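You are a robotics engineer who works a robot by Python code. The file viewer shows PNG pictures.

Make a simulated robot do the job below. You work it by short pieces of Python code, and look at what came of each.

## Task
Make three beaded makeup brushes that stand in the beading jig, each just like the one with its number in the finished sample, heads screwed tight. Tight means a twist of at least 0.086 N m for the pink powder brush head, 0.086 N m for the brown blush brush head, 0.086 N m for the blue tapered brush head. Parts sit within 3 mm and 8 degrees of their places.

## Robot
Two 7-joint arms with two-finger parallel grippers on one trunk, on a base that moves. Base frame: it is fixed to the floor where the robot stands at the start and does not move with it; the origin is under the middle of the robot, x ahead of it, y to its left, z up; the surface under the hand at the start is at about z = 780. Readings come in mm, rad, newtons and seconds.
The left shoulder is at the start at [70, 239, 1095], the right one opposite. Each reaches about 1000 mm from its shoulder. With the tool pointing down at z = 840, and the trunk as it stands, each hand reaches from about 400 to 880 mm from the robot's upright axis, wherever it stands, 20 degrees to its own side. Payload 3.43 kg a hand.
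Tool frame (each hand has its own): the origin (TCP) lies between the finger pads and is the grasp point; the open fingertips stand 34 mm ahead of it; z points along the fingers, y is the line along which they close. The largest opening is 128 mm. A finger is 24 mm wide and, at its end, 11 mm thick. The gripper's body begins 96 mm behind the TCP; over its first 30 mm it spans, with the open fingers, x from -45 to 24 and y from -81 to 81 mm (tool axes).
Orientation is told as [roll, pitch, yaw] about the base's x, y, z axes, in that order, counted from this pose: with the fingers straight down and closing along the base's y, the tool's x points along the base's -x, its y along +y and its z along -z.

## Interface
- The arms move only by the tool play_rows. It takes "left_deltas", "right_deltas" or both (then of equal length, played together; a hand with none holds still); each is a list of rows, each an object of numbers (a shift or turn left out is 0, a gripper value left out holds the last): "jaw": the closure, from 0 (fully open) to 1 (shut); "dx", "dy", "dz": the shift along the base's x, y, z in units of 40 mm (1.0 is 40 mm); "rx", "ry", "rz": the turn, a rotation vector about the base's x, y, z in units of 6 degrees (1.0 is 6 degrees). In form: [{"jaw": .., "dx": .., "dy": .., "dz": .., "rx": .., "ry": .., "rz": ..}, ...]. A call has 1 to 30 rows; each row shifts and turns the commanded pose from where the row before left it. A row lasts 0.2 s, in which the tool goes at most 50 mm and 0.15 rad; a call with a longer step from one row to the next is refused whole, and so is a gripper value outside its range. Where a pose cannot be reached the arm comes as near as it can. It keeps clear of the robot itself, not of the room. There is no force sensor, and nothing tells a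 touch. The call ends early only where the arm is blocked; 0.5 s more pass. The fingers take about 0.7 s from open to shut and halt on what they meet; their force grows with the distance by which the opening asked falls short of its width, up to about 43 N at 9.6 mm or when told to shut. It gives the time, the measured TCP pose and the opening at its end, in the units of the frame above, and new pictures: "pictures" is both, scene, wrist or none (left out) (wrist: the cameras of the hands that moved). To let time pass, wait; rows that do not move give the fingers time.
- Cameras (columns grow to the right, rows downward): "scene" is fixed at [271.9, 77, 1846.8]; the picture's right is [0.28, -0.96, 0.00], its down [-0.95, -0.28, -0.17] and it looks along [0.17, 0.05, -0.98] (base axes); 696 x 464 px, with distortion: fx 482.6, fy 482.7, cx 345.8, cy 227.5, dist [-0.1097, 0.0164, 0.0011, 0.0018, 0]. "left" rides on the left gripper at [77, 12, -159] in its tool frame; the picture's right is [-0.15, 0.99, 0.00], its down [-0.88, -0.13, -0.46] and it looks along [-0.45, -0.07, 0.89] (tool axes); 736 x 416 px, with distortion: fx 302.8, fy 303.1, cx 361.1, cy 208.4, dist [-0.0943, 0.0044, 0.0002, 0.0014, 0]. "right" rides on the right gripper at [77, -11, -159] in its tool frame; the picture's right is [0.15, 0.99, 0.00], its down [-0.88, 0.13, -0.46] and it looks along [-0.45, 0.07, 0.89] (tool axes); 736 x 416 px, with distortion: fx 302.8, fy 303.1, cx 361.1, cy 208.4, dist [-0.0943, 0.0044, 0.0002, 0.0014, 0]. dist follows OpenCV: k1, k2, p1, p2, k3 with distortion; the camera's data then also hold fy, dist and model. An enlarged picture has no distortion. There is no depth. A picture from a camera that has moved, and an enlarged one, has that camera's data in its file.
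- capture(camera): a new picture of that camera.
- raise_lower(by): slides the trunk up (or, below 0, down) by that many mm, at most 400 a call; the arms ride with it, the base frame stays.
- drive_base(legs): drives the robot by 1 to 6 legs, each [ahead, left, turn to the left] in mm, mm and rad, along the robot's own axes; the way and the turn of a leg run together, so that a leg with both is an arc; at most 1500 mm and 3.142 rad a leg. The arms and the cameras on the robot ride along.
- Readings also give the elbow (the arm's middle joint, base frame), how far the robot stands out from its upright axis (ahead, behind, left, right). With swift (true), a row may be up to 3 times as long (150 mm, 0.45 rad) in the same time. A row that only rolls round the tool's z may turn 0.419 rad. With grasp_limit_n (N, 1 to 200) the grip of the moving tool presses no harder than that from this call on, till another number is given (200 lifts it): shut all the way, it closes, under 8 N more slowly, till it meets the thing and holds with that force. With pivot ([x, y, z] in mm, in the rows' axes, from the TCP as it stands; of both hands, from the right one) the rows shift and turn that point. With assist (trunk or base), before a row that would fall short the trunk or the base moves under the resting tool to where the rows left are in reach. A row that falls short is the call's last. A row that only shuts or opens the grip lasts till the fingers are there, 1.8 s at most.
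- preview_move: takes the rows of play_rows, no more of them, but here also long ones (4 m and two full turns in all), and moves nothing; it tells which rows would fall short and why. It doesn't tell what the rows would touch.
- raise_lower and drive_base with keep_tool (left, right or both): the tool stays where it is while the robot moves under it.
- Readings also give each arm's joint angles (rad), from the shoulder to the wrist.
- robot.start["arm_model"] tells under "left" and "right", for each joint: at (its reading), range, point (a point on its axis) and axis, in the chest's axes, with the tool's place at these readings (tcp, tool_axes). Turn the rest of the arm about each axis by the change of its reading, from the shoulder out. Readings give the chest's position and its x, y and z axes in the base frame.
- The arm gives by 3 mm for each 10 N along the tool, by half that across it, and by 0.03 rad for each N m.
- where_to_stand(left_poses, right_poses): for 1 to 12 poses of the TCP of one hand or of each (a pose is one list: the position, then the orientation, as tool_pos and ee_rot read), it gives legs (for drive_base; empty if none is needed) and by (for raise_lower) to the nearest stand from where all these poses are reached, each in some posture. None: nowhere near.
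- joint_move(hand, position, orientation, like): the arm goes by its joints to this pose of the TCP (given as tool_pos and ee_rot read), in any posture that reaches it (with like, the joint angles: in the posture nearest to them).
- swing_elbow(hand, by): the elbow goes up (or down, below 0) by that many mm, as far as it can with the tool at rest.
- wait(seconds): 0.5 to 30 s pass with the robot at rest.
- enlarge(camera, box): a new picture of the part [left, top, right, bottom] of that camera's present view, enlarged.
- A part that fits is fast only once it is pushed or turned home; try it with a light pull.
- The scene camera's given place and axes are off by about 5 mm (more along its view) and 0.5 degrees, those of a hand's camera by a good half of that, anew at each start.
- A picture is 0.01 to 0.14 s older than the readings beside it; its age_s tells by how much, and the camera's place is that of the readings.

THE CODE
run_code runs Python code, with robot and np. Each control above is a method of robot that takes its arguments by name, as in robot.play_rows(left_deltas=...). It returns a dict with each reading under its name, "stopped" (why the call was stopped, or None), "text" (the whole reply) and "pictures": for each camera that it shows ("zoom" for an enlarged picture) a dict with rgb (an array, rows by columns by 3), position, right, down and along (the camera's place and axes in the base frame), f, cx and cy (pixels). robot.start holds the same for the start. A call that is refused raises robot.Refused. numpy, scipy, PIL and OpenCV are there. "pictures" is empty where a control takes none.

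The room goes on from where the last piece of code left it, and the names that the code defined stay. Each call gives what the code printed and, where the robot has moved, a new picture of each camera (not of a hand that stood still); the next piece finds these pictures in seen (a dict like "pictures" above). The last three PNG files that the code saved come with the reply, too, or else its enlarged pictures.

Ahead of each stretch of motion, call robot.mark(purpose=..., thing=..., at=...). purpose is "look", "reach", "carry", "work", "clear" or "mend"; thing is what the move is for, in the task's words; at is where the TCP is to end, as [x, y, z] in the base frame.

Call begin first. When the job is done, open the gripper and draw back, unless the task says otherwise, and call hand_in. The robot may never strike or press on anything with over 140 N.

Request:
begin()

```text
The code runs in /workdir/runs/start0.
time: 0.0
left_tool_pos: [451.7, 263.5, 1124.2]
left_ee_rot: [0.001, 0.002, 0.001]
left_opening: 128.2
left_joint angles: [1.899, 0.866, -1.185, 2.044, -1.051, 2.009, -1.801]
left_elbow: [349.1, 546.9, 1204.5]
right_tool_pos: [513.8, -95.1, 1069.6]
right_ee_rot: [0.001, 0.002, -0.001]
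right_opening: 128.2
right_joint angles: [1.745, 0.463, -1.194, 1.885, -1.265, 1.944, -1.632]
right_elbow: [459.5, -402.9, 1176.6]
trunk travel left (down, up): [-575.0, 365.0]
robot x, y, heading: [-2.8, -1.3, 0.0]
stands out: [567.0, 299.0, 626.0, 479.0]
chest position: [4.3, 1.2, 1094.8]
chest axes: [[1.0, 0.0, -0.004], [0.0, 1.0, -0.0007], [0.004, 0.0007, 1.0]]
at 0 s; pictures: scene, right, left
```

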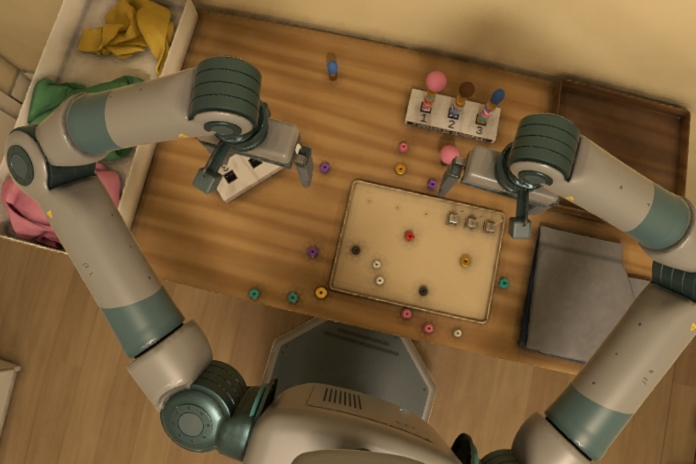

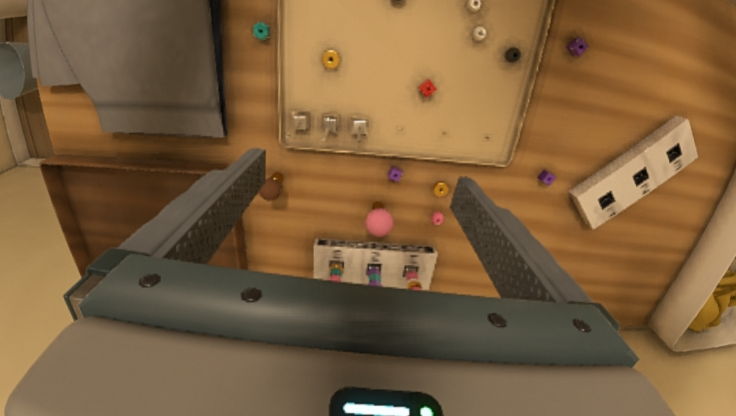

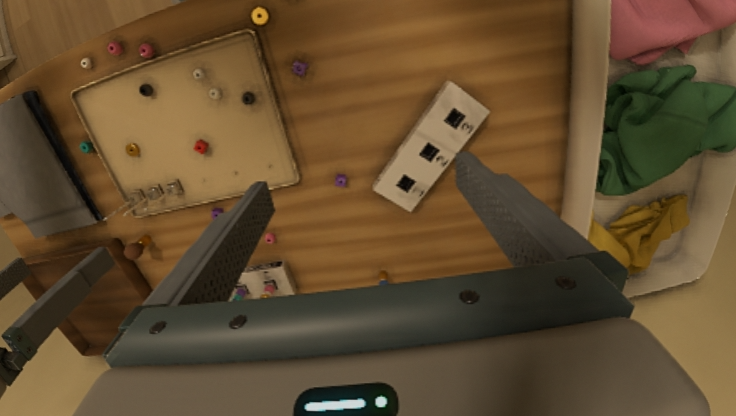

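```python
import numpy as np, cv2, json
from PIL import Image
print(robot.start.keys())
print(robot.start["text"])
for k,v in robot.start["pictures"].items():
    print(k, {a:b for a,b in v.items() if a!='rgb'})
print(robot.start["arm_model"])
r=robot.enlarge(camera="scene", box=[395,60,515,150])
print(r["text"], r["pictures"].keys())
z=r["pictures"]["zoom"]
print({a:(b if a!='rgb' else b.shape) for a,b in z.items()})
```

```text
dict_keys(['stopped', 'text', 'time', 'left_tool_pos', 'left_ee_rot', 'left_opening', 'left_joint angles', 'left_elbow', 'right_tool_pos', 'right_ee_rot', 'right_opening', 'right_joint angles', 'right_elbow', 'trunk travel left (down, up)', 'robot x, y, heading', 'stands out', 'chest position', 'chest axes', 'pictures', 'arm_model'])
time: 0.0
left_tool_pos: [451.7, 263.5, 1124.2]
left_ee_rot: [0.001, 0.002, 0.001]
left_opening: 128.2
left_joint angles: [1.899, 0.866, -1.185, 2.044, -1.051, 2.009, -1.801]
left_elbow: [349.1, 546.9, 1204.5]
right_tool_pos: [513.8, -95.1, 1069.6]
right_ee_rot: [0.001, 0.002, -0.001]
right_opening: 128.2
right_joint angles: [1.745, 0.463, -1.194, 1.885, -1.265, 1.944, -1.632]
right_elbow: [459.5, -402.9, 1176.6]
trunk travel left (down, up): [-575.0, 365.0]
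robot x, y, heading: [-2.8, -1.3, 0.0]
stands out: [567.0, 299.0, 626.0, 479.0]
chest position: [4.3, 1.2, 1094.8]
chest axes: [[1.0, 0.0, -0.004], [0.0, 1.0, -0.0007], [0.004, 0.0007, 1.0]]
scene {'position': array([ 271.9,   77. , 1846.8]), 'right': array([ 0.2818, -0.9595,  0.    ]), 'down': array([-0.9451, -0.2776, -0.1723]), 'along': array([ 0.1653,  0.0486, -0.985 ]), 'f': 482.6, 'cx': 345.8, 'cy': 227.5, 'fy': 482.7, 'dist': array([-0.1097,  0.0164,  0.0011,  0.0018,  0.    ]), 'model': 'radial', 'age_s': 0.07}
right {'position': array([ 434.8, -107.2, 1230.4]), 'right': array([-1.468e-01,  9.891e-01, -2.000e-04]), 'down': array([0.8808, 0.1308, 0.455 ]), 'along': array([ 0.4501,  0.0667, -0.8905]), 'f': 302.8, 'cx': 361.1, 'cy': 208.4, 'fy': 303.1, 'dist': array([-0.0943,  0.0044,  0.0002,  0.0014,  0.    ]), 'model': 'radial', 'age_s': 0.046}
left {'position': array([ 374.7,  275.8, 1282.2]), 'right': array([ 1.455e-01,  9.894e-01, -9.000e-04]), 'down': array([ 0.881 , -0.1291,  0.4553]), 'along': array([ 0.4503, -0.067 , -0.8903]), 'f': 302.8, 'cx': 361.1, 'cy': 208.4, 'fy': 303.1, 'dist': array([-0.0943,  0.0044,  0.0002,  0.0014,  0.    ]), 'model': 'radial', 'age_s': 0.045}
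{'left': {'at': [1.89962, 0.86603, -1.18455, 2.04361, -1.05051, 2.00922, -1.80205], 'range': [[-1.15192, 2.96706], [-0.40143, 2.56563], [-2.56563, 2.56563], [0.03491, 2.51327], [-2.86234, 2.86234], [-2.00713, 2.00713], [-3.00197, 3.00197]], 'point': [[65.6, 162.5, 0.7], [65.6, 238.7, 0.8], [144.3, 336.6, 28.1], [345.7, 545.4, 110.8], [393.7, 463.6, 171.5], [440.7, 261.9, 268.8], [441.1, 261.9, 213.8]], 'axis': [[0.0, -1.0, -0.0007], [-0.3267, -0.0007, 0.9451], [-0.6123, -0.7617, -0.2122], [0.5738, -0.2435, -0.7819], [-0.2054, 0.8815, -0.4252], [0.9732, 0.23, 0.0068], [-0.0068, -0.0007, 1.0]], 'slides': [False, False, False, False, False, False, False], 'tcp': [442.3, 262.0, 32.8], 'tool_axes': [[-1.0, -0.0009, -0.0068], [-0.0009, 1.0, 0.0007], [0.0068, 0.0007, -1.0]]}, 'right': {'at': [1.74568, 0.46234, -1.19415, 1.88443, -1.26606, 1.9443, -1.63153], 'range': [[-1.15192, 2.96706], [-0.40143, 2.56563], [-2.56563, 2.56563], [0.03491, 2.51327], [-2.86234, 2.86234], [-2.00713, 2.00713], [-3.00197, 3.00197]], 'point': [[65.6, -164.1, 0.5], [65.6, -240.2, 0.5], [178.8, -297.5, 20.9], [454.1, -404.2, 82.8], [490.8, -309.6, 131.5], [503.2, -96.9, 215.3], [503.5, -96.9, 160.3]], 'axis': [[0.0, -1.0, -0.0007], [0.1779, 0.0007, -0.984], [0.8808, -0.4461, 0.1589], [-0.3269, -0.3298, 0.8857], [0.0542, 0.9291, 0.3659], [-0.9981, 0.0609, -0.0068], [0.0069, 0.0007, -1.0]], 'slides': [False, False, False, False, False, False, False], 'tcp': [504.8, -96.7, -20.7], 'tool_axes': [[-1.0, 0.0001, -0.0069], [0.0001, 1.0, 0.0007], [0.0069, 0.0007, -1.0]]}}
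4.87 times; it has an f, cx and cy of its own dict_keys(['zoom'])
{'position': array([ 271.9,   77. , 1846.8]), 'right': array([ 0.2818, -0.9595,  0.    ]), 'down': array([-0.9451, -0.2776, -0.1723]), 'along': array([ 0.1653,  0.0486, -0.985 ]), 'f': 2349.6, 'cx': -194.9, 'cy': 838.4, 'age_s': 0.07, 'rgb': (460, 696, 3)}
at 0 s; pictures: 002_zoom.png
```

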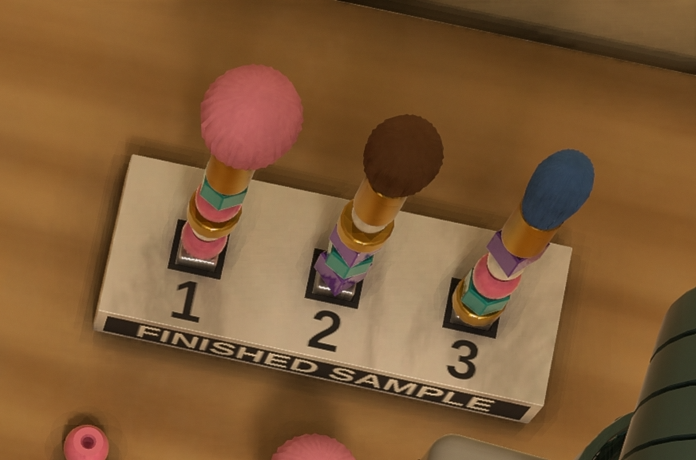

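```python
Z={}
def zoom(cam,box,name=None):
    r=robot.enlarge(camera=cam, box=box)
    z=r["pictures"]["zoom"]
    if name: Z[name]=z
    return z
zoom("scene",[410,68,490,122],"s_sample")
zoom("right",[300,225,450,310],"r_sample")
zoom("left",[215,240,315,310],"l_sample")
zoom("scene",[330,170,520,330],"s_tray")
zoom("scene",[300,130,480,220],"s_mid")
zoom("scene",[230,230,480,350],"s_front")
```

```text
at 0 s; pictures: 006_zoom.png, 007_zoom.png, 008_zoom.png
```

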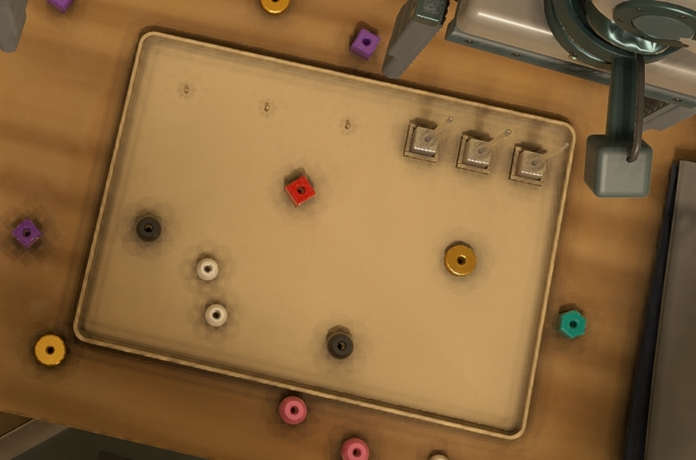

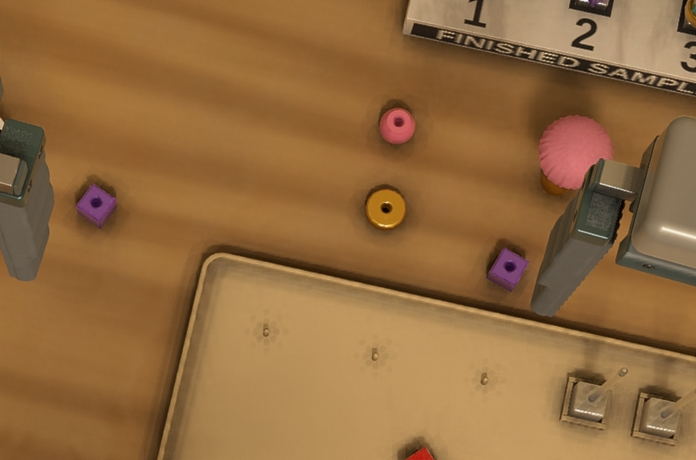

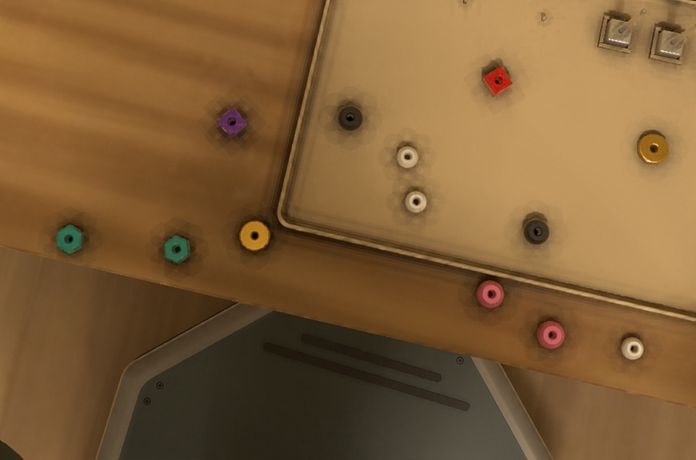

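View /workdir/runs/start0/003_zoom.png

```text
The path /workdir/runs/start0/003_zoom.png does not exist. Please provide a valid path.
```

View /workdir/runs/start0/004_zoom.png

```text
The path /workdir/runs/start0/004_zoom.png does not exist. Please provide a valid path.
```

View /workdir/runs/start0/005_zoom.png

```text
The path /workdir/runs/start0/005_zoom.png does not exist. Please provide a valid path.
```

```python
import os
print(os.getcwd(), os.listdir('.'))
def save(z,name,s=1):
    im=Image.fromarray(z['rgb'] if isinstance(z,dict) else z)
    if s!=1: im=im.resize((int(im.width*s),int(im.height*s)),Image.LANCZOS)
    im.save(name)
save(Z['s_sample'],'a.png',1.5);save(Z['r_sample'],'b.png',1.5);save(Z['l_sample'],'c.png',1.5)
```

```text
/workdir/runs/start0 ['now.json', '.link', '.new', '.mark', '.shown', 'printed.txt', 'pics']
at 0 s; pictures: a.png, b.png, c.png
```

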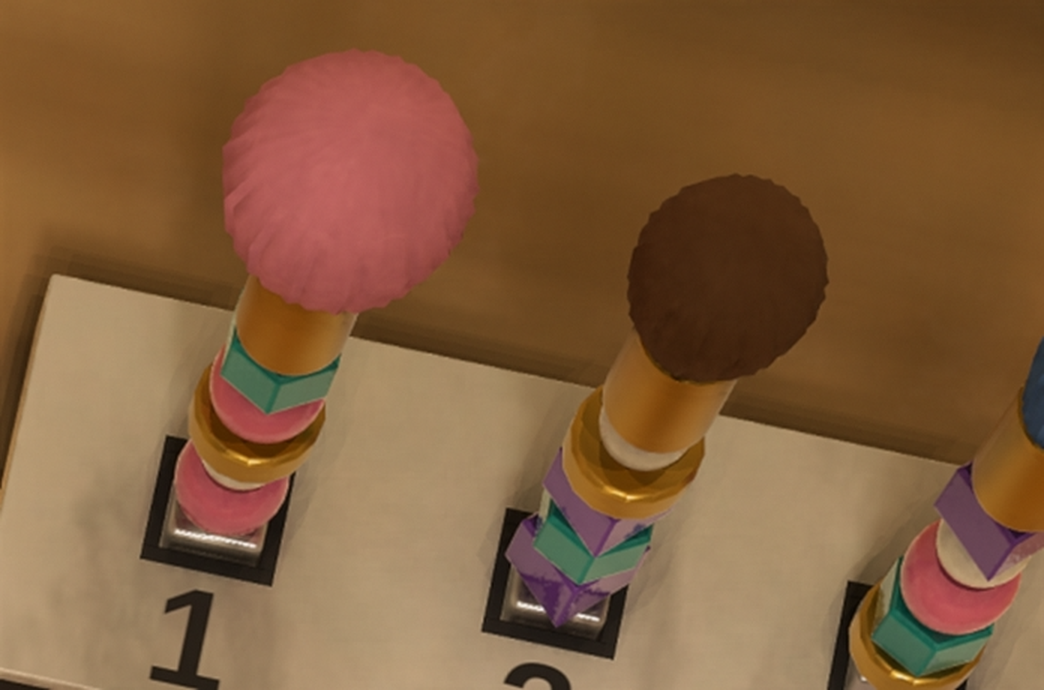

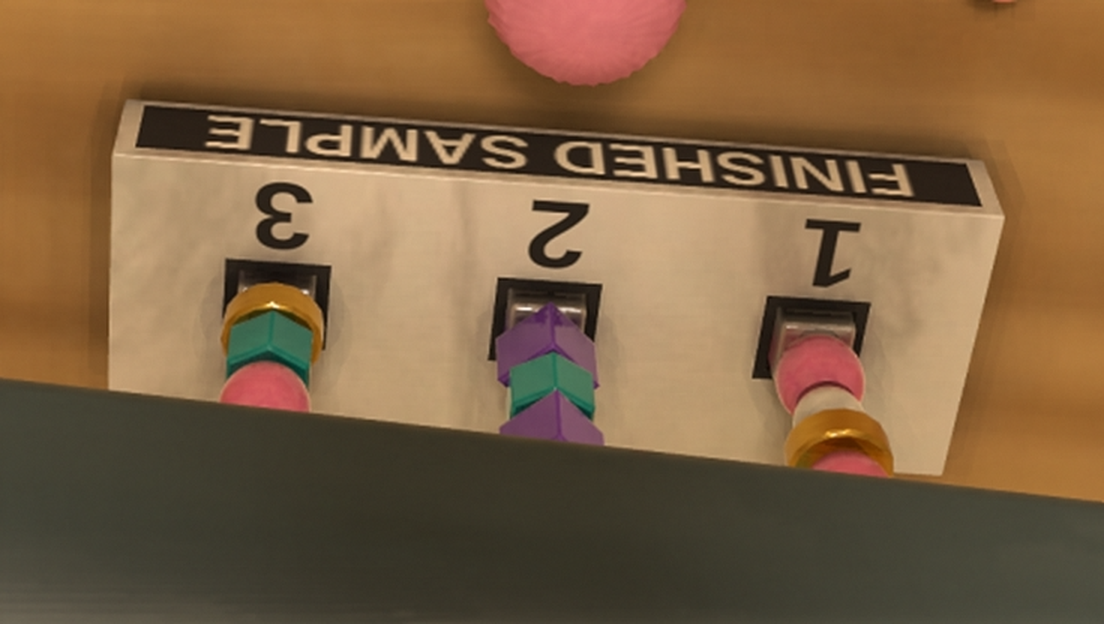

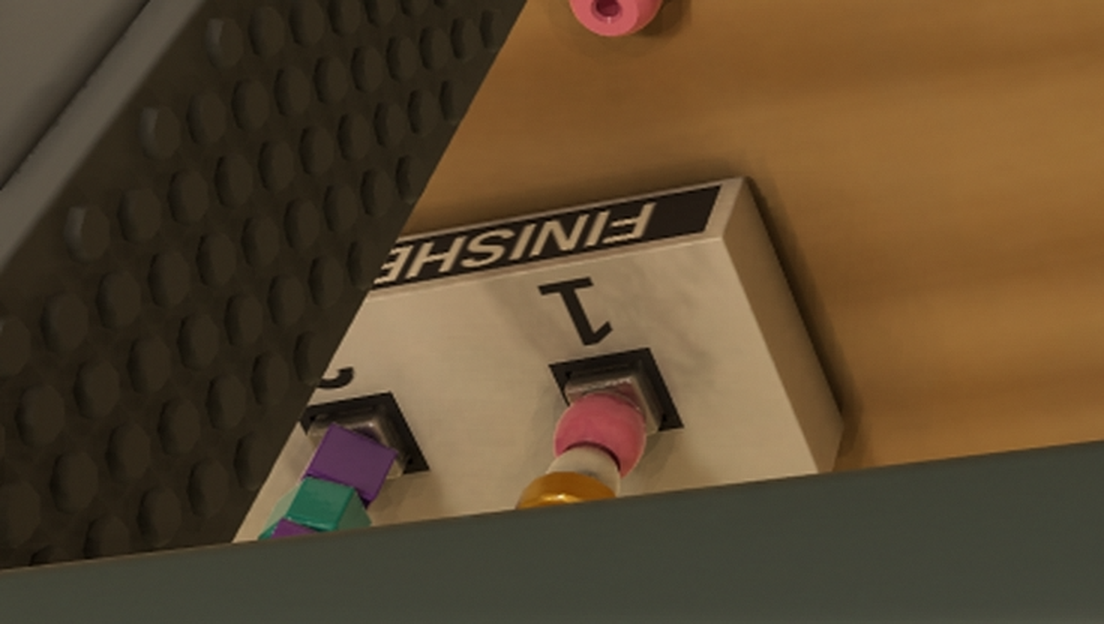

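```python
save(zoom("scene",[435,195,505,245],"s_rods"),'a.png',1.5)
save(zoom("right",[270,90,390,160],"r_rods"),'b.png',1.5)
save(zoom("left",[90,165,200,235],"l_rods"),'c.png',1.5)
```

```text
at 0 s; pictures: a.png, b.png, c.png
```

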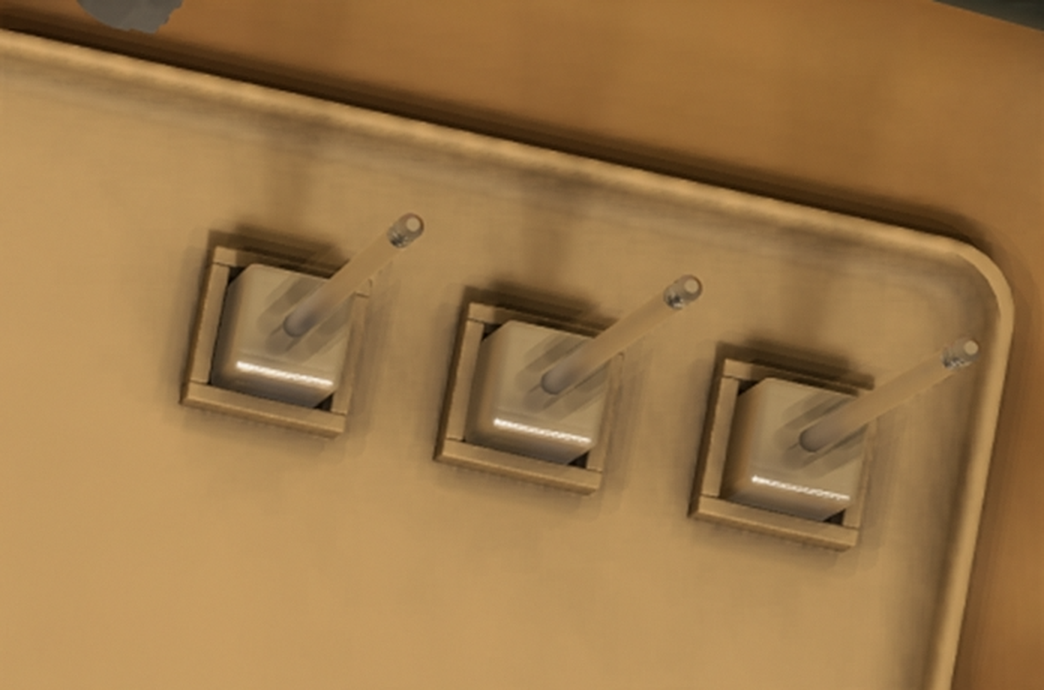

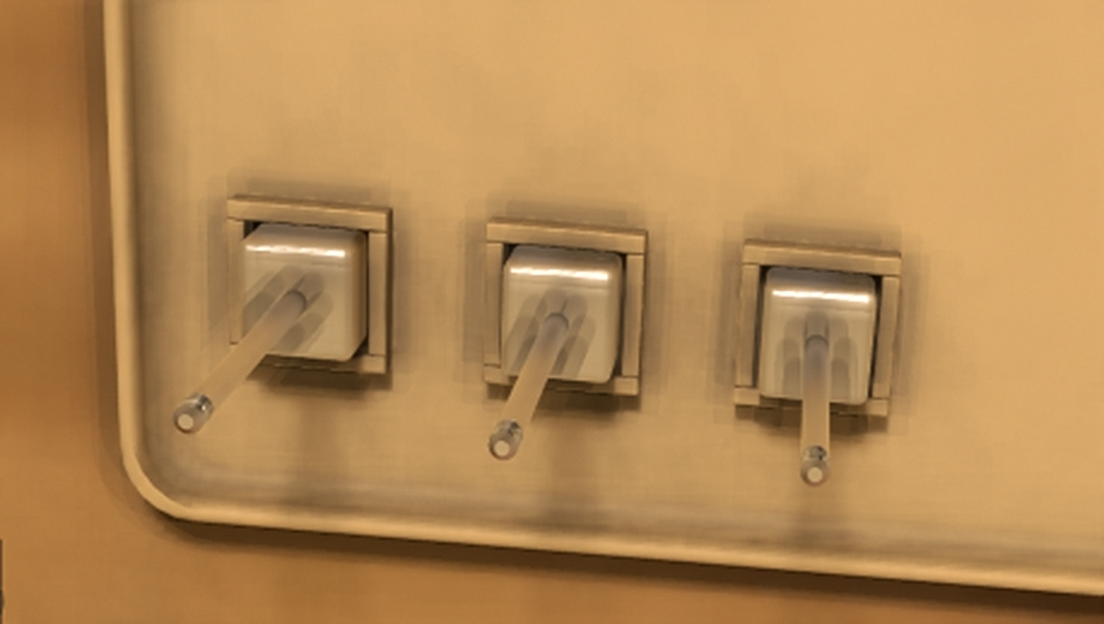

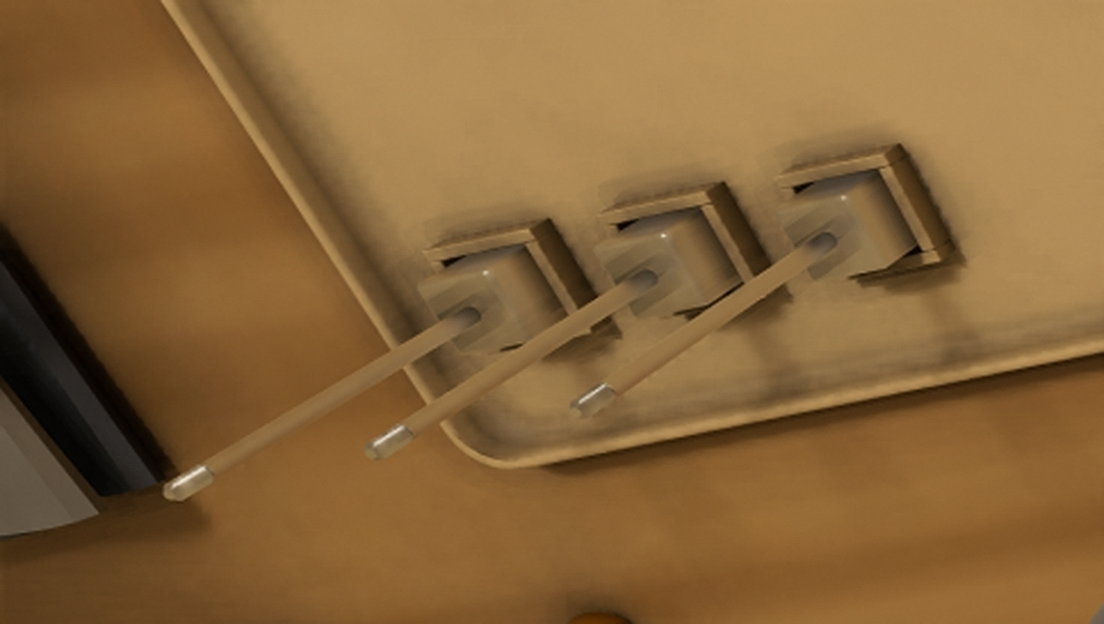

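```python
save(zoom("scene",[200,135,300,210],"s_jig"),'a.png',1.5)
save(zoom("right",[555,105,715,240],"r_jig"),'b.png',1.5)
save(zoom("left",[350,70,510,220],"l_jig"),'c.png',1.5)
```

```text
at 0 s; pictures: a.png, b.png, c.png
```

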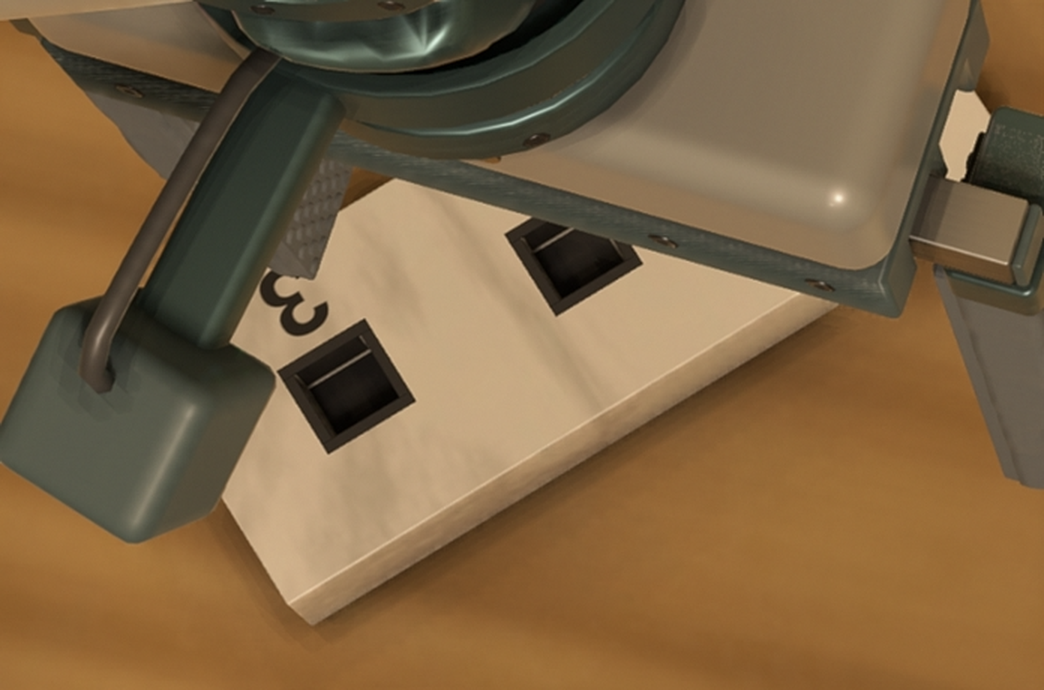

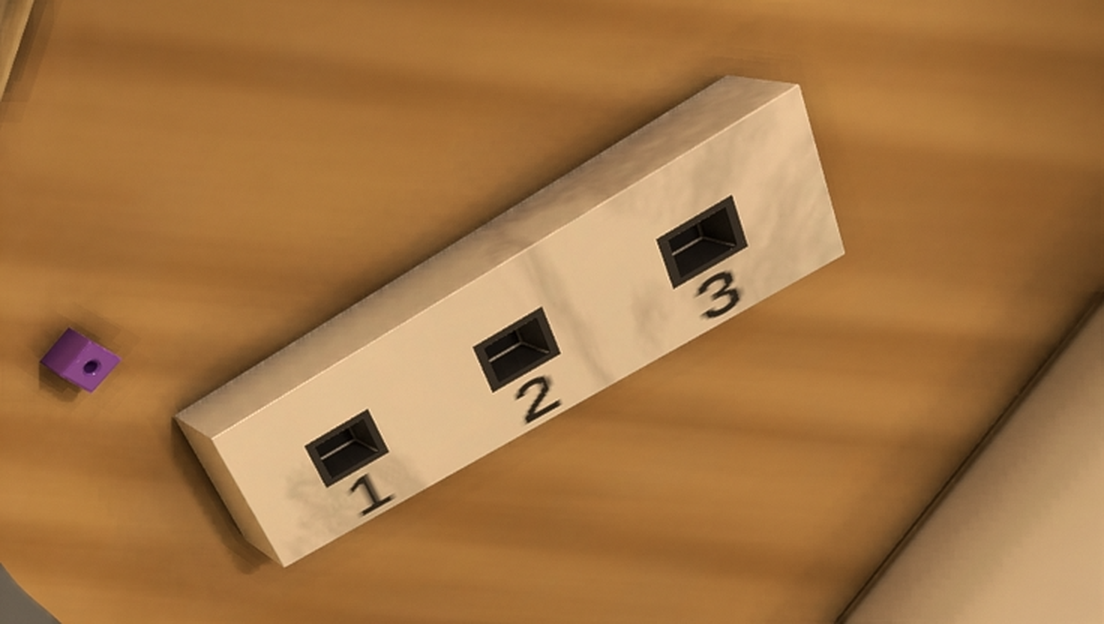

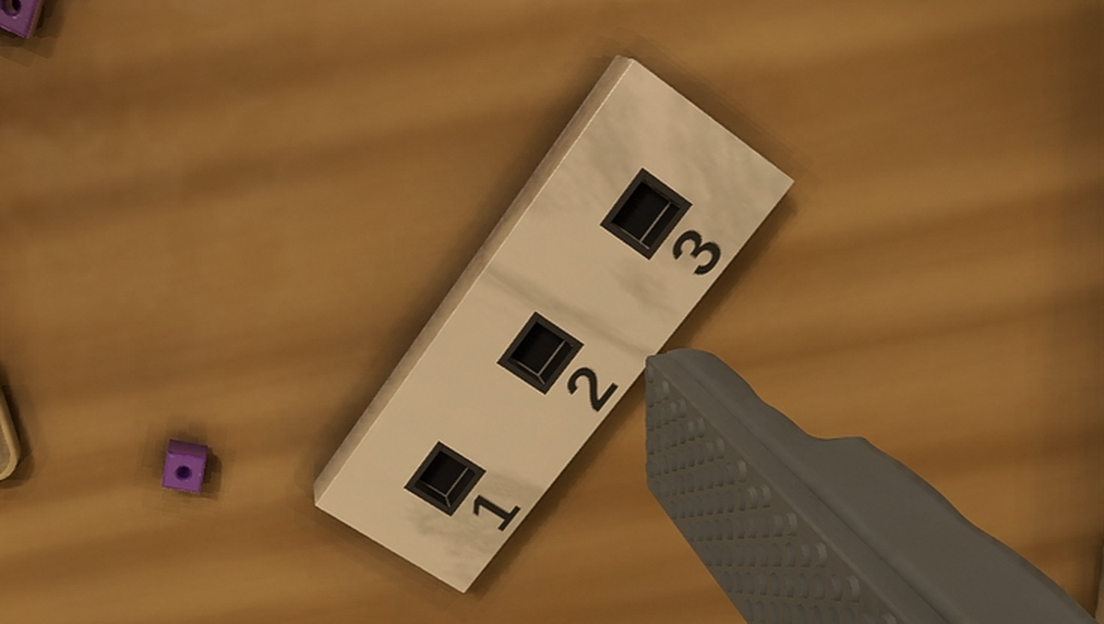

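```python
save(zoom("scene",[300,40,370,95],"s_blue"),'a.png',1.5)
save(zoom("right",[245,155,455,245],"r_heads"),'b.png',1.5)
save(zoom("left",[105,220,185,275],"l_brown"),'c.png',1.5)
```

```text
at 0 s; pictures: a.png, b.png, c.png
```

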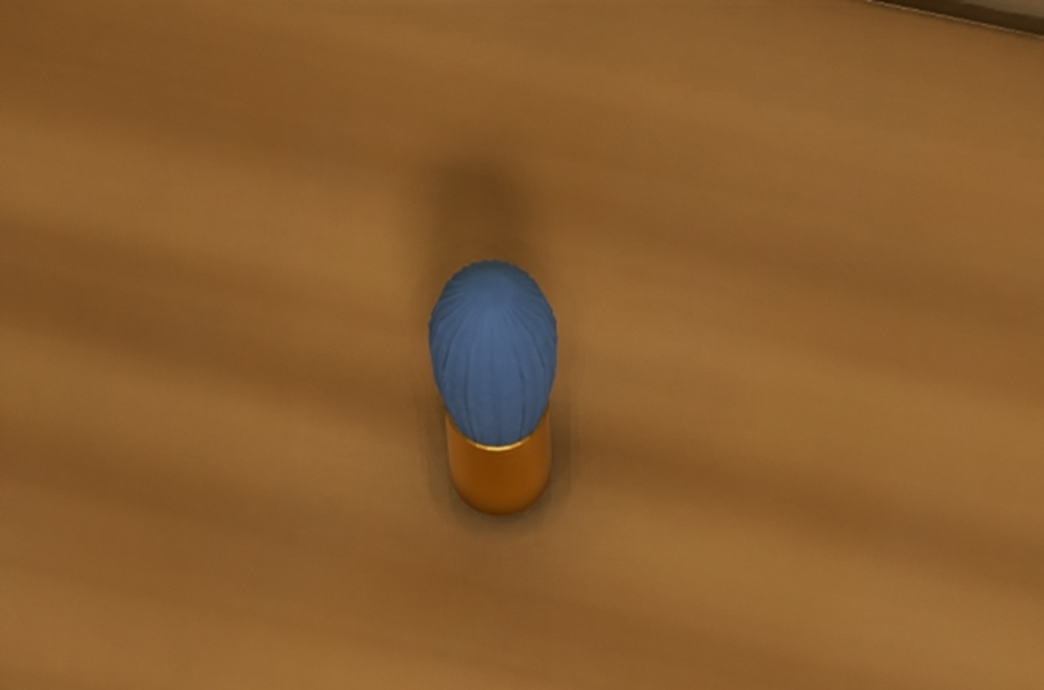

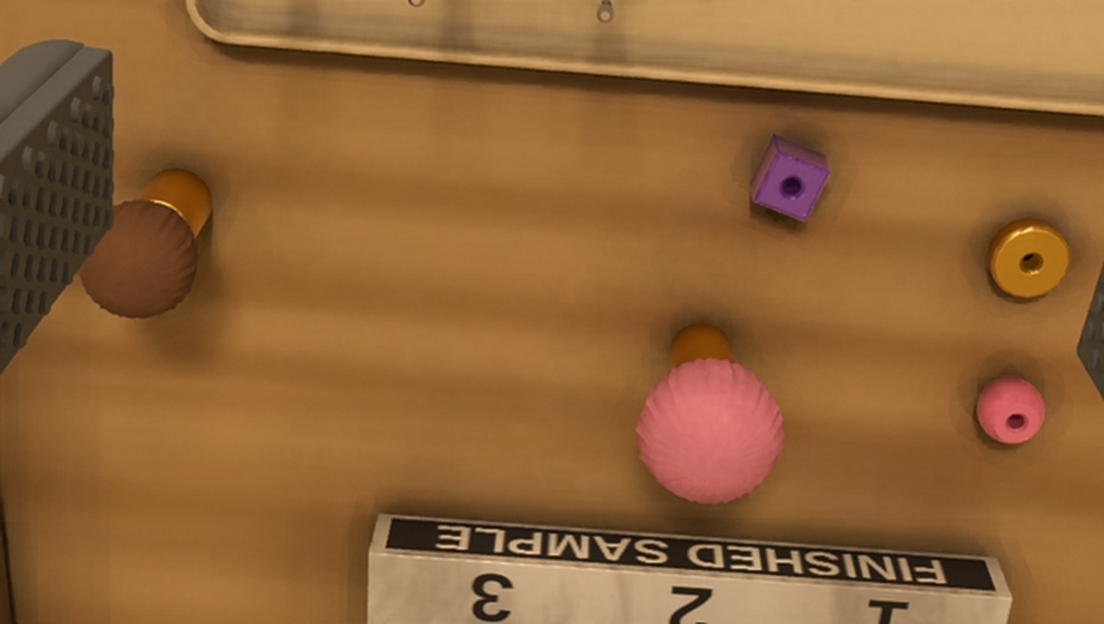

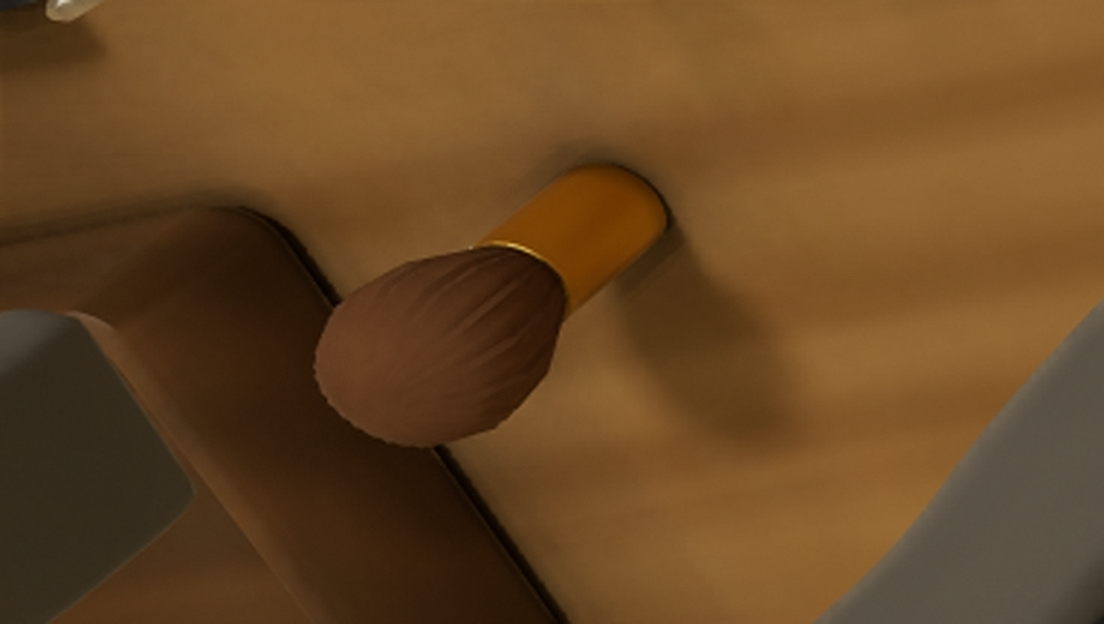

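```python
from scipy.spatial.transform import Rotation as Rot
from scipy.optimize import least_squares
def ray(z,u,v,s=1):
    if s!=1: u=(u+0.5)/s-0.5; v=(v+0.5)/s-0.5
    if 'dist' in z and z.get('dist') is not None:
        K=np.array([[z['f'],0,z['cx']],[0,z.get('fy',z['f']),z['cy']],[0,0,1]])
        x,y=cv2.undistortPointsIter(np.array([[[u,v]]],float),K,np.array(z['dist']),None,None,(3,50,1e-9))[0,0]
    else:
        x=(u-z['cx'])/z['f']; y=(v-z['cy'])/z['f']
    d=z['along']+x*z['right']+y*z['down']
    return np.array(z['position'],float), d/np.linalg.norm(d)
def onz(z,u,v,h,s=1):
    o,d=ray(z,u,v,s); return o+d*(h-o[2])/d[2]
def tri(rays):
    A=np.zeros((3,3));b=np.zeros(3)
    for o,d in rays:
        M=np.eye(3)-np.outer(d,d);A+=M;b+=M@o
    p=np.linalg.solve(A,b)
    return p,[round(float(np.linalg.norm((np.eye(3)-np.outer(d,d))@(p-o))),2) for o,d in rays]
def proj(z,p):
    q=np.array(p,float)-z['position']; c=np.array([q@z['right'],q@z['down'],q@z['along']])
    x,y=c[0]/c[2],c[1]/c[2]
    if 'dist' in z and z.get('dist') is not None:
        k1,k2,p1,p2,k3=z['dist']; r2=x*x+y*y; f=1+k1*r2+k2*r2*r2+k3*r2**3
        x,y=x*f+2*p1*x*y+p2*(r2+2*x*x), y*f+p1*(r2+2*y*y)+2*p2*x*y
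    return np.array([z['f']*x+z['cx'], z.get('fy',z['f'])*y+z['cy']])
np.set_printoptions(precision=2,suppress=True,linewidth=160)
S=1.5
for nm,a,b,c in [('tipA',(412,224),(814,474),(578,410)),('tipB',(691,285),(502,448),(372,453)),('tipC',(971,348),(186,422),(170,492)),
                 ('botA',(297,324),(817,347),(823,243)),('botB',(554,381),(556,324),(643,281)),('botC',(813,438),(294,303),(466,319))]:
    R3=[ray(Z['s_rods'],*a,S),ray(Z['r_rods'],*b,S),ray(Z['l_rods'],*c,S)]
    print(nm,tri(R3),tri(R3[1:]))
for nm,b,c in [('j1',(346,448),(445,479)),('j2',(517,349),(540,353)),('j3',(702,241),(646,214)),('c1',(215,438),(318,505)),('c2',(284,567),(465,593)),('c3',(845,253),(794,181)),('c4',(799,85),(632,58)),('cb',(728,75),(617,56)),('cube',(92,366),(184,471))]:
    print(nm,tri([ray(Z['r_jig'],*b,S),ray(Z['l_jig'],*c,S)]))
sc=robot.start['pictures']['scene']
beads={'teal1':(254,294),'teal2':(293,297),'gold1':(321,292),'purp1':(312,252),'purp2':(325,167),'pink1':(404,147),'gold2':(401,169),'purp3':(432,184),'red':(409,235),'blk1':(355,250),'wh1':(377,264),'wh2':(380,281),'blk2':(423,291),'gold3':(465,261),'teal3':(504,283),'pink2':(407,314),'pink3':(429,328),'wh3':(458,333)}
for k,v in beads.items(): print(k,onz(sc,*v,795))
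```

```text
tipA (array([531.07, -95.29, 880.61]), [3.21, 4.64, 1.44]) (array([529.4 , -95.14, 880.54]), [3.03, 3.03])
tipB (array([ 533.85, -137.71,  880.59]), [3.15, 4.72, 1.58]) (array([ 532.21, -137.59,  880.53]), [3.14, 3.14])
tipC (array([ 536.53, -180.39,  880.01]), [3.09, 4.51, 1.42]) (array([ 534.96, -180.36,  879.88]), [2.96, 2.96])
botA (array([530.67, -95.12, 804.13]), [3.16, 4.99, 1.86]) (array([529.1 , -95.04, 803.88]), [3.42, 3.42])
botB (array([ 533.38, -137.36,  803.92]), [3.11, 5.1, 2.0]) (array([ 531.86, -137.42,  803.59]), [3.55, 3.55])
botC (array([ 536.23, -179.57,  803.87]), [2.95, 5.05, 2.11]) (array([ 534.78, -179.64,  803.55]), [3.57, 3.57])
j1 (array([575.56, 321.82, 810.75]), [2.53, 2.53])
j2 (array([526.27, 363.4 , 811.74]), [2.73, 2.73])
j3 (array([477.52, 405.33, 811.82]), [3.06, 3.06])
c1 (array([579.47, 267.5 , 810.56]), [2.76, 2.76])
c2 (array([631.7 , 326.45, 810.14]), [2.17, 2.17])
c3 (array([473.52, 459.9 , 812.51]), [2.81, 2.81])
c4 (array([422.13, 400.56, 812.16]), [2.71, 2.71])
cb (array([422.52, 401.15, 788.59]), [3.33, 3.33])
cube (array([560.23, 212.5 , 800.06]), [2.57, 2.57])
teal1 [251.39 279.17 795.  ]
teal2 [269.6  195.64 795.  ]
gold1 [297.19 140.52 795.  ]
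purp1 [375.13 184.72 795.  ]
purp2 [568.73 213.44 795.  ]
pink1 [665.51  53.84 795.  ]
gold2 [612.86  46.81 795.  ]
purp3 [598.88 -29.62 795.  ]
red [471.64  -9.81 795.  ]
blk1 [406.01  95.4  795.  ]
wh1 [389.96  40.68 795.  ]
wh2 [356.13  24.35 795.  ]
blk2 [361.42 -71.26 795.  ]
gold3 [ 450.58 -143.61  795.  ]
teal3 [ 427.71 -238.79  795.  ]
pink2 [304.1  -50.84 795.  ]
pink3 [ 288.5  -104.31  795.  ]
wh3 [ 295.45 -167.45  795.  ]
at 0 s; pictures: none, as the robot has not moved
```

```python
AM=robot.start['arm_model']
R0=np.diag([-1.,1,-1])
def rpy2R(rpy): return Rot.from_euler('xyz',rpy).as_matrix()@R0
def R2rpy(R): return Rot.from_matrix(R@R0.T).as_euler('xyz')
def fk(hand,q,full=False):
    m=AM[hand]; R=np.eye(3); t=np.zeros(3); pts=[]; axs=[]
    for i in range(7):
        a=np.array(m['axis'][i]); a/=np.linalg.norm(a); p=np.array(m['point'][i])
        pts.append(R@p+t); axs.append(R@a)
        Ri=Rot.from_rotvec(a*(q[i]-m['at'][i])).as_matrix()
        t=R@(p-Ri@p)+t; R=R@Ri
    P=R@np.array(m['tcp'])+t; Rt=R@np.array(m['tool_axes']).T
    return (P,Rt,np.array(pts),np.array(axs)) if full else (P,Rt)
def ik(hand,P,R,q0,margin=0.03,w=0.5):
    rg=np.array(AM[hand]['range']); lo=rg[:,0]+margin; hi=rg[:,1]-margin
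    q0=np.clip(q0,lo+1e-3,hi-1e-3)
    def f(q):
        p,r=fk(hand,q)
        return np.r_[p-P,300*Rot.from_matrix(r@R.T).as_rotvec(),w*(q-q0)]
    s=least_squares(f,q0,bounds=(lo,hi),max_nfev=60)
    return s.x,np.linalg.norm(s.fun[:6])
qL=np.array(robot.start['left_joint angles']); qR=np.array(robot.start['right_joint angles'])
print(fk('left',qL))
P=[[251,279,818],[270,196,818],[297,140,818],[304,-51,818],[288,-104,818],[295,-167,818],[428,-239,818],[536,-180,900],[610,-230,860],[665,54,818],[760,260,860],[575,322,1000]]
print(robot.where_to_stand(left_poses=[p+[0,0,0] for p in P])['text'])
print(robot.where_to_stand(left_poses=[P[i]+[0,0,0] for i in (0,1,2,9,10,11)],right_poses=[P[i]+[0,0,0] for i in (3,4,5,6,7,8,11)])['text'])
print(onz(sc,333,77,783))
import time
t=time.time()
for chest in ([0,0,1095],[0,0,1250],[-100,0,1095],[-100,0,1200]):
    print(chest)
    for p in P:
        q,e=ik('left',np.array(p)-chest,rpy2R([0,0,0]),qL)
        print('  ',p,round(e,1),q, fk('left',q,True)[2][3]+chest)
print(time.time()-t)
```

```text
(array([442.36, 261.98,  32.39]), array([[-1.  , -0.  ,  0.01],
       [-0.  ,  1.  ,  0.  ],
       [-0.01,  0.  , -1.  ]]))
legs: [[150.0, -75.0, 0.0]]
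by: 300.0
legs: [[150.0, 75.0, 0.0]]
by: 300.0
[793.07 262.33 783.  ]
[0, 0, 1095]
   [251, 279, 818] 99.9 [ 2.13  0.98 -2.54  2.48 -1.52  1.04 -1.86] [ 295.04  583.57 1209.97]
   [270, 196, 818] 85.1 [ 2.09  0.48 -2.45  2.48 -1.53  0.83 -1.44] [ 415.39  418.2  1269.11]
   [297, 140, 818] 52.0 [ 2.    0.37 -2.26  2.48 -1.59  0.93 -1.2 ] [ 444.5   369.71 1250.34]
   [304, -51, 818] 0.0 [ 1.42  0.06 -1.59  2.31 -1.7   1.65 -0.89] [ 490.46  230.38 1032.07]
   [288, -104, 818] 0.0 [ 1.5  -0.09 -1.65  2.21 -1.67  1.55 -0.84] [ 488.28  168.45 1063.54]
   [295, -167, 818] 0.0 [ 1.41 -0.21 -1.59  2.02 -1.7   1.65 -0.92] [ 473.49  119.5  1032.14]
   [428, -239, 818] 0.0 [ 1.49 -0.26 -1.61  1.53 -1.64  1.55 -1.35] [ 469.79   96.53 1063.37]
   [536, -180, 900] 0.0 [ 1.62 -0.12 -1.53  1.4  -1.52  1.61 -1.62] [ 486.18  154.18 1120.25]
   [610, -230, 860] 0.0 [ 1.58 -0.32 -1.6   0.9  -1.54  1.55 -1.93] [ 462.59   74.38 1101.12]
   [665, 54, 818] 0.0 [ 1.49  0.31 -1.56  1.41 -1.64  1.55 -2.05] [ 482.3   338.48 1063.54]
   [760, 260, 860] 0.0 [ 1.56  0.49 -1.55  1.06 -1.59  1.58 -2.58] [ 458.37  412.93 1092.42]
   [575, 322, 1000] 0.0 [ 1.68  0.91 -1.35  1.79 -1.43  1.86 -2.23] [ 352.33  556.17 1136.15]
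[0, 0, 1250]
   [251, 279, 818] 41.3 [ 1.55  0.9  -2.54  2.48 -2.37  1.02 -1.34] [ 345.71  562.94 1218.67]
   [270, 196, 818] 29.3 [ 1.48  0.59 -2.39  2.48 -2.3   1.14 -1.06] [ 430.31  458.98 1195.15]
   [297, 140, 818] 1.4 [ 1.05  0.64 -1.78  2.48 -2.23  1.6  -1.26] [ 377.27  468.15 1064.09]
   [304, -51, 818] 0.0 [ 1.03  0.13 -1.72  2.17 -2.13  1.7  -1.1 ] [ 432.55  260.82 1028.28]
   [288, -104, 818] 0.0 [ 1.09 -0.02 -1.78  2.07 -2.08  1.64 -1.01] [ 441.85  197.18 1047.42]
   [295, -167, 818] 0.0 [ 1.09 -0.15 -1.76  1.89 -2.05  1.62 -1.06] [ 433.86  141.43 1051.87]
   [428, -239, 818] 0.0 [ 1.23 -0.27 -1.75  1.4  -1.88  1.43 -1.43] [ 445.12   94.06 1110.5 ]
   [536, -180, 900] 0.0 [ 1.39 -0.13 -1.65  1.35 -1.73  1.47 -1.64] [ 479.21  151.29 1173.81]
   [610, -230, 860] 0.0 [ 1.35 -0.36 -1.72  0.77 -1.66  1.38 -1.99] [ 445.38   57.67 1163.44]
   [665, 54, 818] 0.0 [ 1.3   0.26 -1.65  1.27 -1.78  1.35 -2.1 ] [ 471.46  319.3  1134.94]
   [760, 260, 860] 0.0 [ 1.36  0.44 -1.61  0.95 -1.65  1.36 -2.63] [ 457.8   393.6  1168.19]
   [575, 322, 1000] 0.0 [ 1.47  0.94 -1.47  1.86 -1.62  1.6  -2.24] [ 341.9   566.87 1226.48]
[-100, 0, 1095]
   [251, 279, 818] 23.4 [ 2.18  0.88 -2.54  2.48 -1.64  0.99 -1.72] [ 216.12  557.06 1238.96]
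   [270, 196, 818] 8.5 [ 1.84  0.75 -2.07  2.48 -1.67  1.23 -1.45] [ 289.01  511.42 1170.99]
   [297, 140, 818] 0.0 [ 1.35  0.66 -1.46  2.4  -1.71  1.68 -1.42] [ 315.93  476.14 1021.42]
   [304, -51, 818] 0.0 [ 1.4   0.16 -1.53  2.09 -1.7   1.66 -1.22] [ 388.29  275.54 1027.88]
   [288, -104, 818] 0.0 [ 1.43  0.03 -1.56  2.01 -1.69  1.64 -1.17] [ 390.65  217.82 1036.34]
   [295, -167, 818] 0.0 [ 1.45 -0.11 -1.58  1.83 -1.68  1.61 -1.21] [ 384.87  158.99 1045.79]
   [428, -239, 818] 0.0 [ 1.51 -0.27 -1.62  1.22 -1.61  1.52 -1.65] [ 369.36   93.64 1071.9 ]
   [536, -180, 900] 0.0 [ 1.63 -0.21 -1.56  0.97 -1.51  1.6  -1.96] [ 377.16  118.35 1123.5 ]
   [610, -230, 860] 34.5 [ 1.57 -0.37 -1.57  0.56 -1.58  1.5  -2.21] [ 353.     52.81 1095.55]
   [665, 54, 818] 0.0 [ 1.52  0.12 -1.6   0.85 -1.59  1.51 -2.4 ] [ 394.37  255.91 1073.57]
   [760, 260, 860] 23.1 [ 1.57  0.17 -1.58  0.33 -1.57  1.52 -2.97] [ 393.46  278.34 1096.09]
   [575, 322, 1000] 0.0 [ 1.71  0.73 -1.43  1.4  -1.5   1.82 -2.46] [ 301.49  501.2  1149.6 ]
[-100, 0, 1200]
   [251, 279, 818] 0.0 [ 1.13  1.09 -1.61  2.48 -2.04  1.47 -1.73] [ 170.04  603.74 1102.91]
   [270, 196, 818] 0.0 [ 1.12  0.83 -1.58  2.42 -2.02  1.58 -1.55] [ 248.03  533.3  1066.32]
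   [297, 140, 818] 0.0 [ 1.16  0.67 -1.58  2.32 -1.99  1.6  -1.5 ] [ 292.54  478.19 1057.99]
   [304, -51, 818] 0.0 [ 1.22  0.18 -1.63  2.02 -1.93  1.61 -1.29] [ 366.44  281.43 1051.97]
   [288, -104, 818] 0.0 [ 1.22  0.04 -1.65  1.94 -1.92  1.6  -1.24] [ 369.23  224.35 1054.08]
   [295, -167, 818] 0.0 [ 1.26 -0.1  -1.68  1.76 -1.89  1.56 -1.26] [ 367.51  163.05 1068.94]
   [428, -239, 818] 0.0 [ 1.35 -0.29 -1.71  1.14 -1.73  1.42 -1.69] [ 357.3    86.93 1110.38]
   [536, -180, 900] 0.0 [ 1.49 -0.21 -1.64  0.96 -1.61  1.49 -1.97] [ 376.06  116.55 1165.61]
   [610, -230, 860] 39.2 [ 1.4  -0.37 -1.57  0.54 -1.71  1.39 -2.22] [ 347.73   52.86 1136.93]
   [665, 54, 818] 0.0 [ 1.38  0.07 -1.65  0.74 -1.63  1.38 -2.46] [ 387.72  235.88 1120.53]
   [760, 260, 860] 28.4 [ 1.44  0.16 -1.61  0.32 -1.57  1.38 -2.97] [ 389.99  275.79 1144.59]
   [575, 322, 1000] 0.0 [ 1.57  0.77 -1.48  1.46 -1.58  1.66 -2.44] [ 297.03  512.13 1204.89]
6.998964309692383
at 0 s; pictures: scene
```

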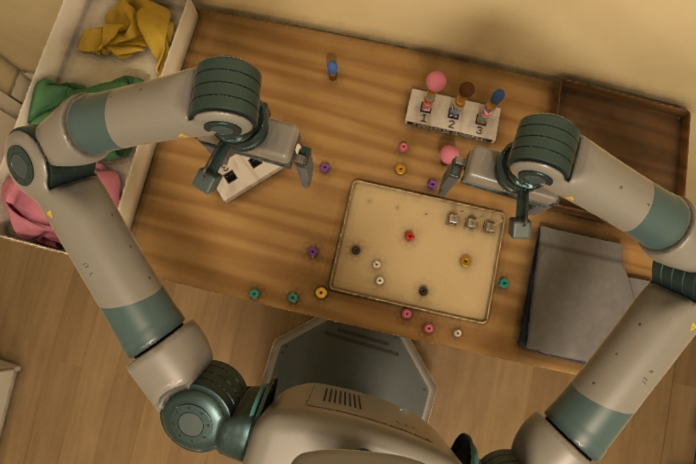

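```python
B0={k:onz(sc,*v,795) for k,v in beads.items()}
SZ={'scene':(696,464),'left':(736,416),'right':(736,416)}
def zoom_at(cam,view,p,mag=6):
    W,H=SZ[cam]; q=np.array(p)-view['position']
    if q@view['along']<=0: return None
    u,v=proj(view,p)
    if not(4<u<W-4 and 4<v<H-4): return None
    w,h=W/mag,H/mag
    l=min(max(u-w/2,0),W-w); t=min(max(v-h/2,0),H-h)
    return zoom(cam,[float(l),float(t),float(l+w),float(t+h)])
def crop(z,p,r=70,out=170):
    u,v=proj(z,p)
    M=np.array([[2*r/out,0,u-r],[0,2*r/out,v-r]])
    return cv2.warpAffine(z['rgb'],M,(out,out),flags=cv2.INTER_CUBIC|cv2.WARP_INVERSE_MAP)
def sheet(ims,labels,n=6):
    h,w=ims[0].shape[:2]; rows=(len(ims)+n-1)//n
    S_=np.zeros((rows*h,n*w,3),np.uint8)
    for i,(im,l) in enumerate(zip(ims,labels)):
        im=im.copy(); cv2.putText(im,str(l),(3,14),0,0.5,(255,255,255),1)
        S_[i//n*h:(i//n+1)*h,i%n*w:(i%n+1)*w]=im
    return S_
V0={}
t=time.time()
for cam,fn in (('scene','a.png'),('left','b.png'),('right','c.png')):
    view=robot.start['pictures'][cam]; ims=[];ls=[]
    for k,p in B0.items():
        z=zoom_at(cam,view,p)
        if z is None: continue
        V0[cam,k]=z; ims.append(crop(z,p)); ls.append(k)
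    save(sheet(ims,ls),fn)
    print(cam,[round(V0[cam,k]['f']) for k in ls])
print(time.time()-t)
```

```text
scene [2806, 2823, 2839, 2849, 2836, 2810, 2829, 2829, 2846, 2862, 2852, 2846, 2826, 2823, 2780, 2813, 2787, 2762]
left [1479, 1620, 1796, 1744, 1737, 1673, 1618, 1624, 1559, 1479, 1404, 1419, 1226, 1274, 1163, 1079]
right [1308, 1600, 1775, 1772, 1796, 1679, 1485, 1488, 1479, 1653, 1491]
19.909303426742554
at 0 s; pictures: a.png, b.png, c.png
```

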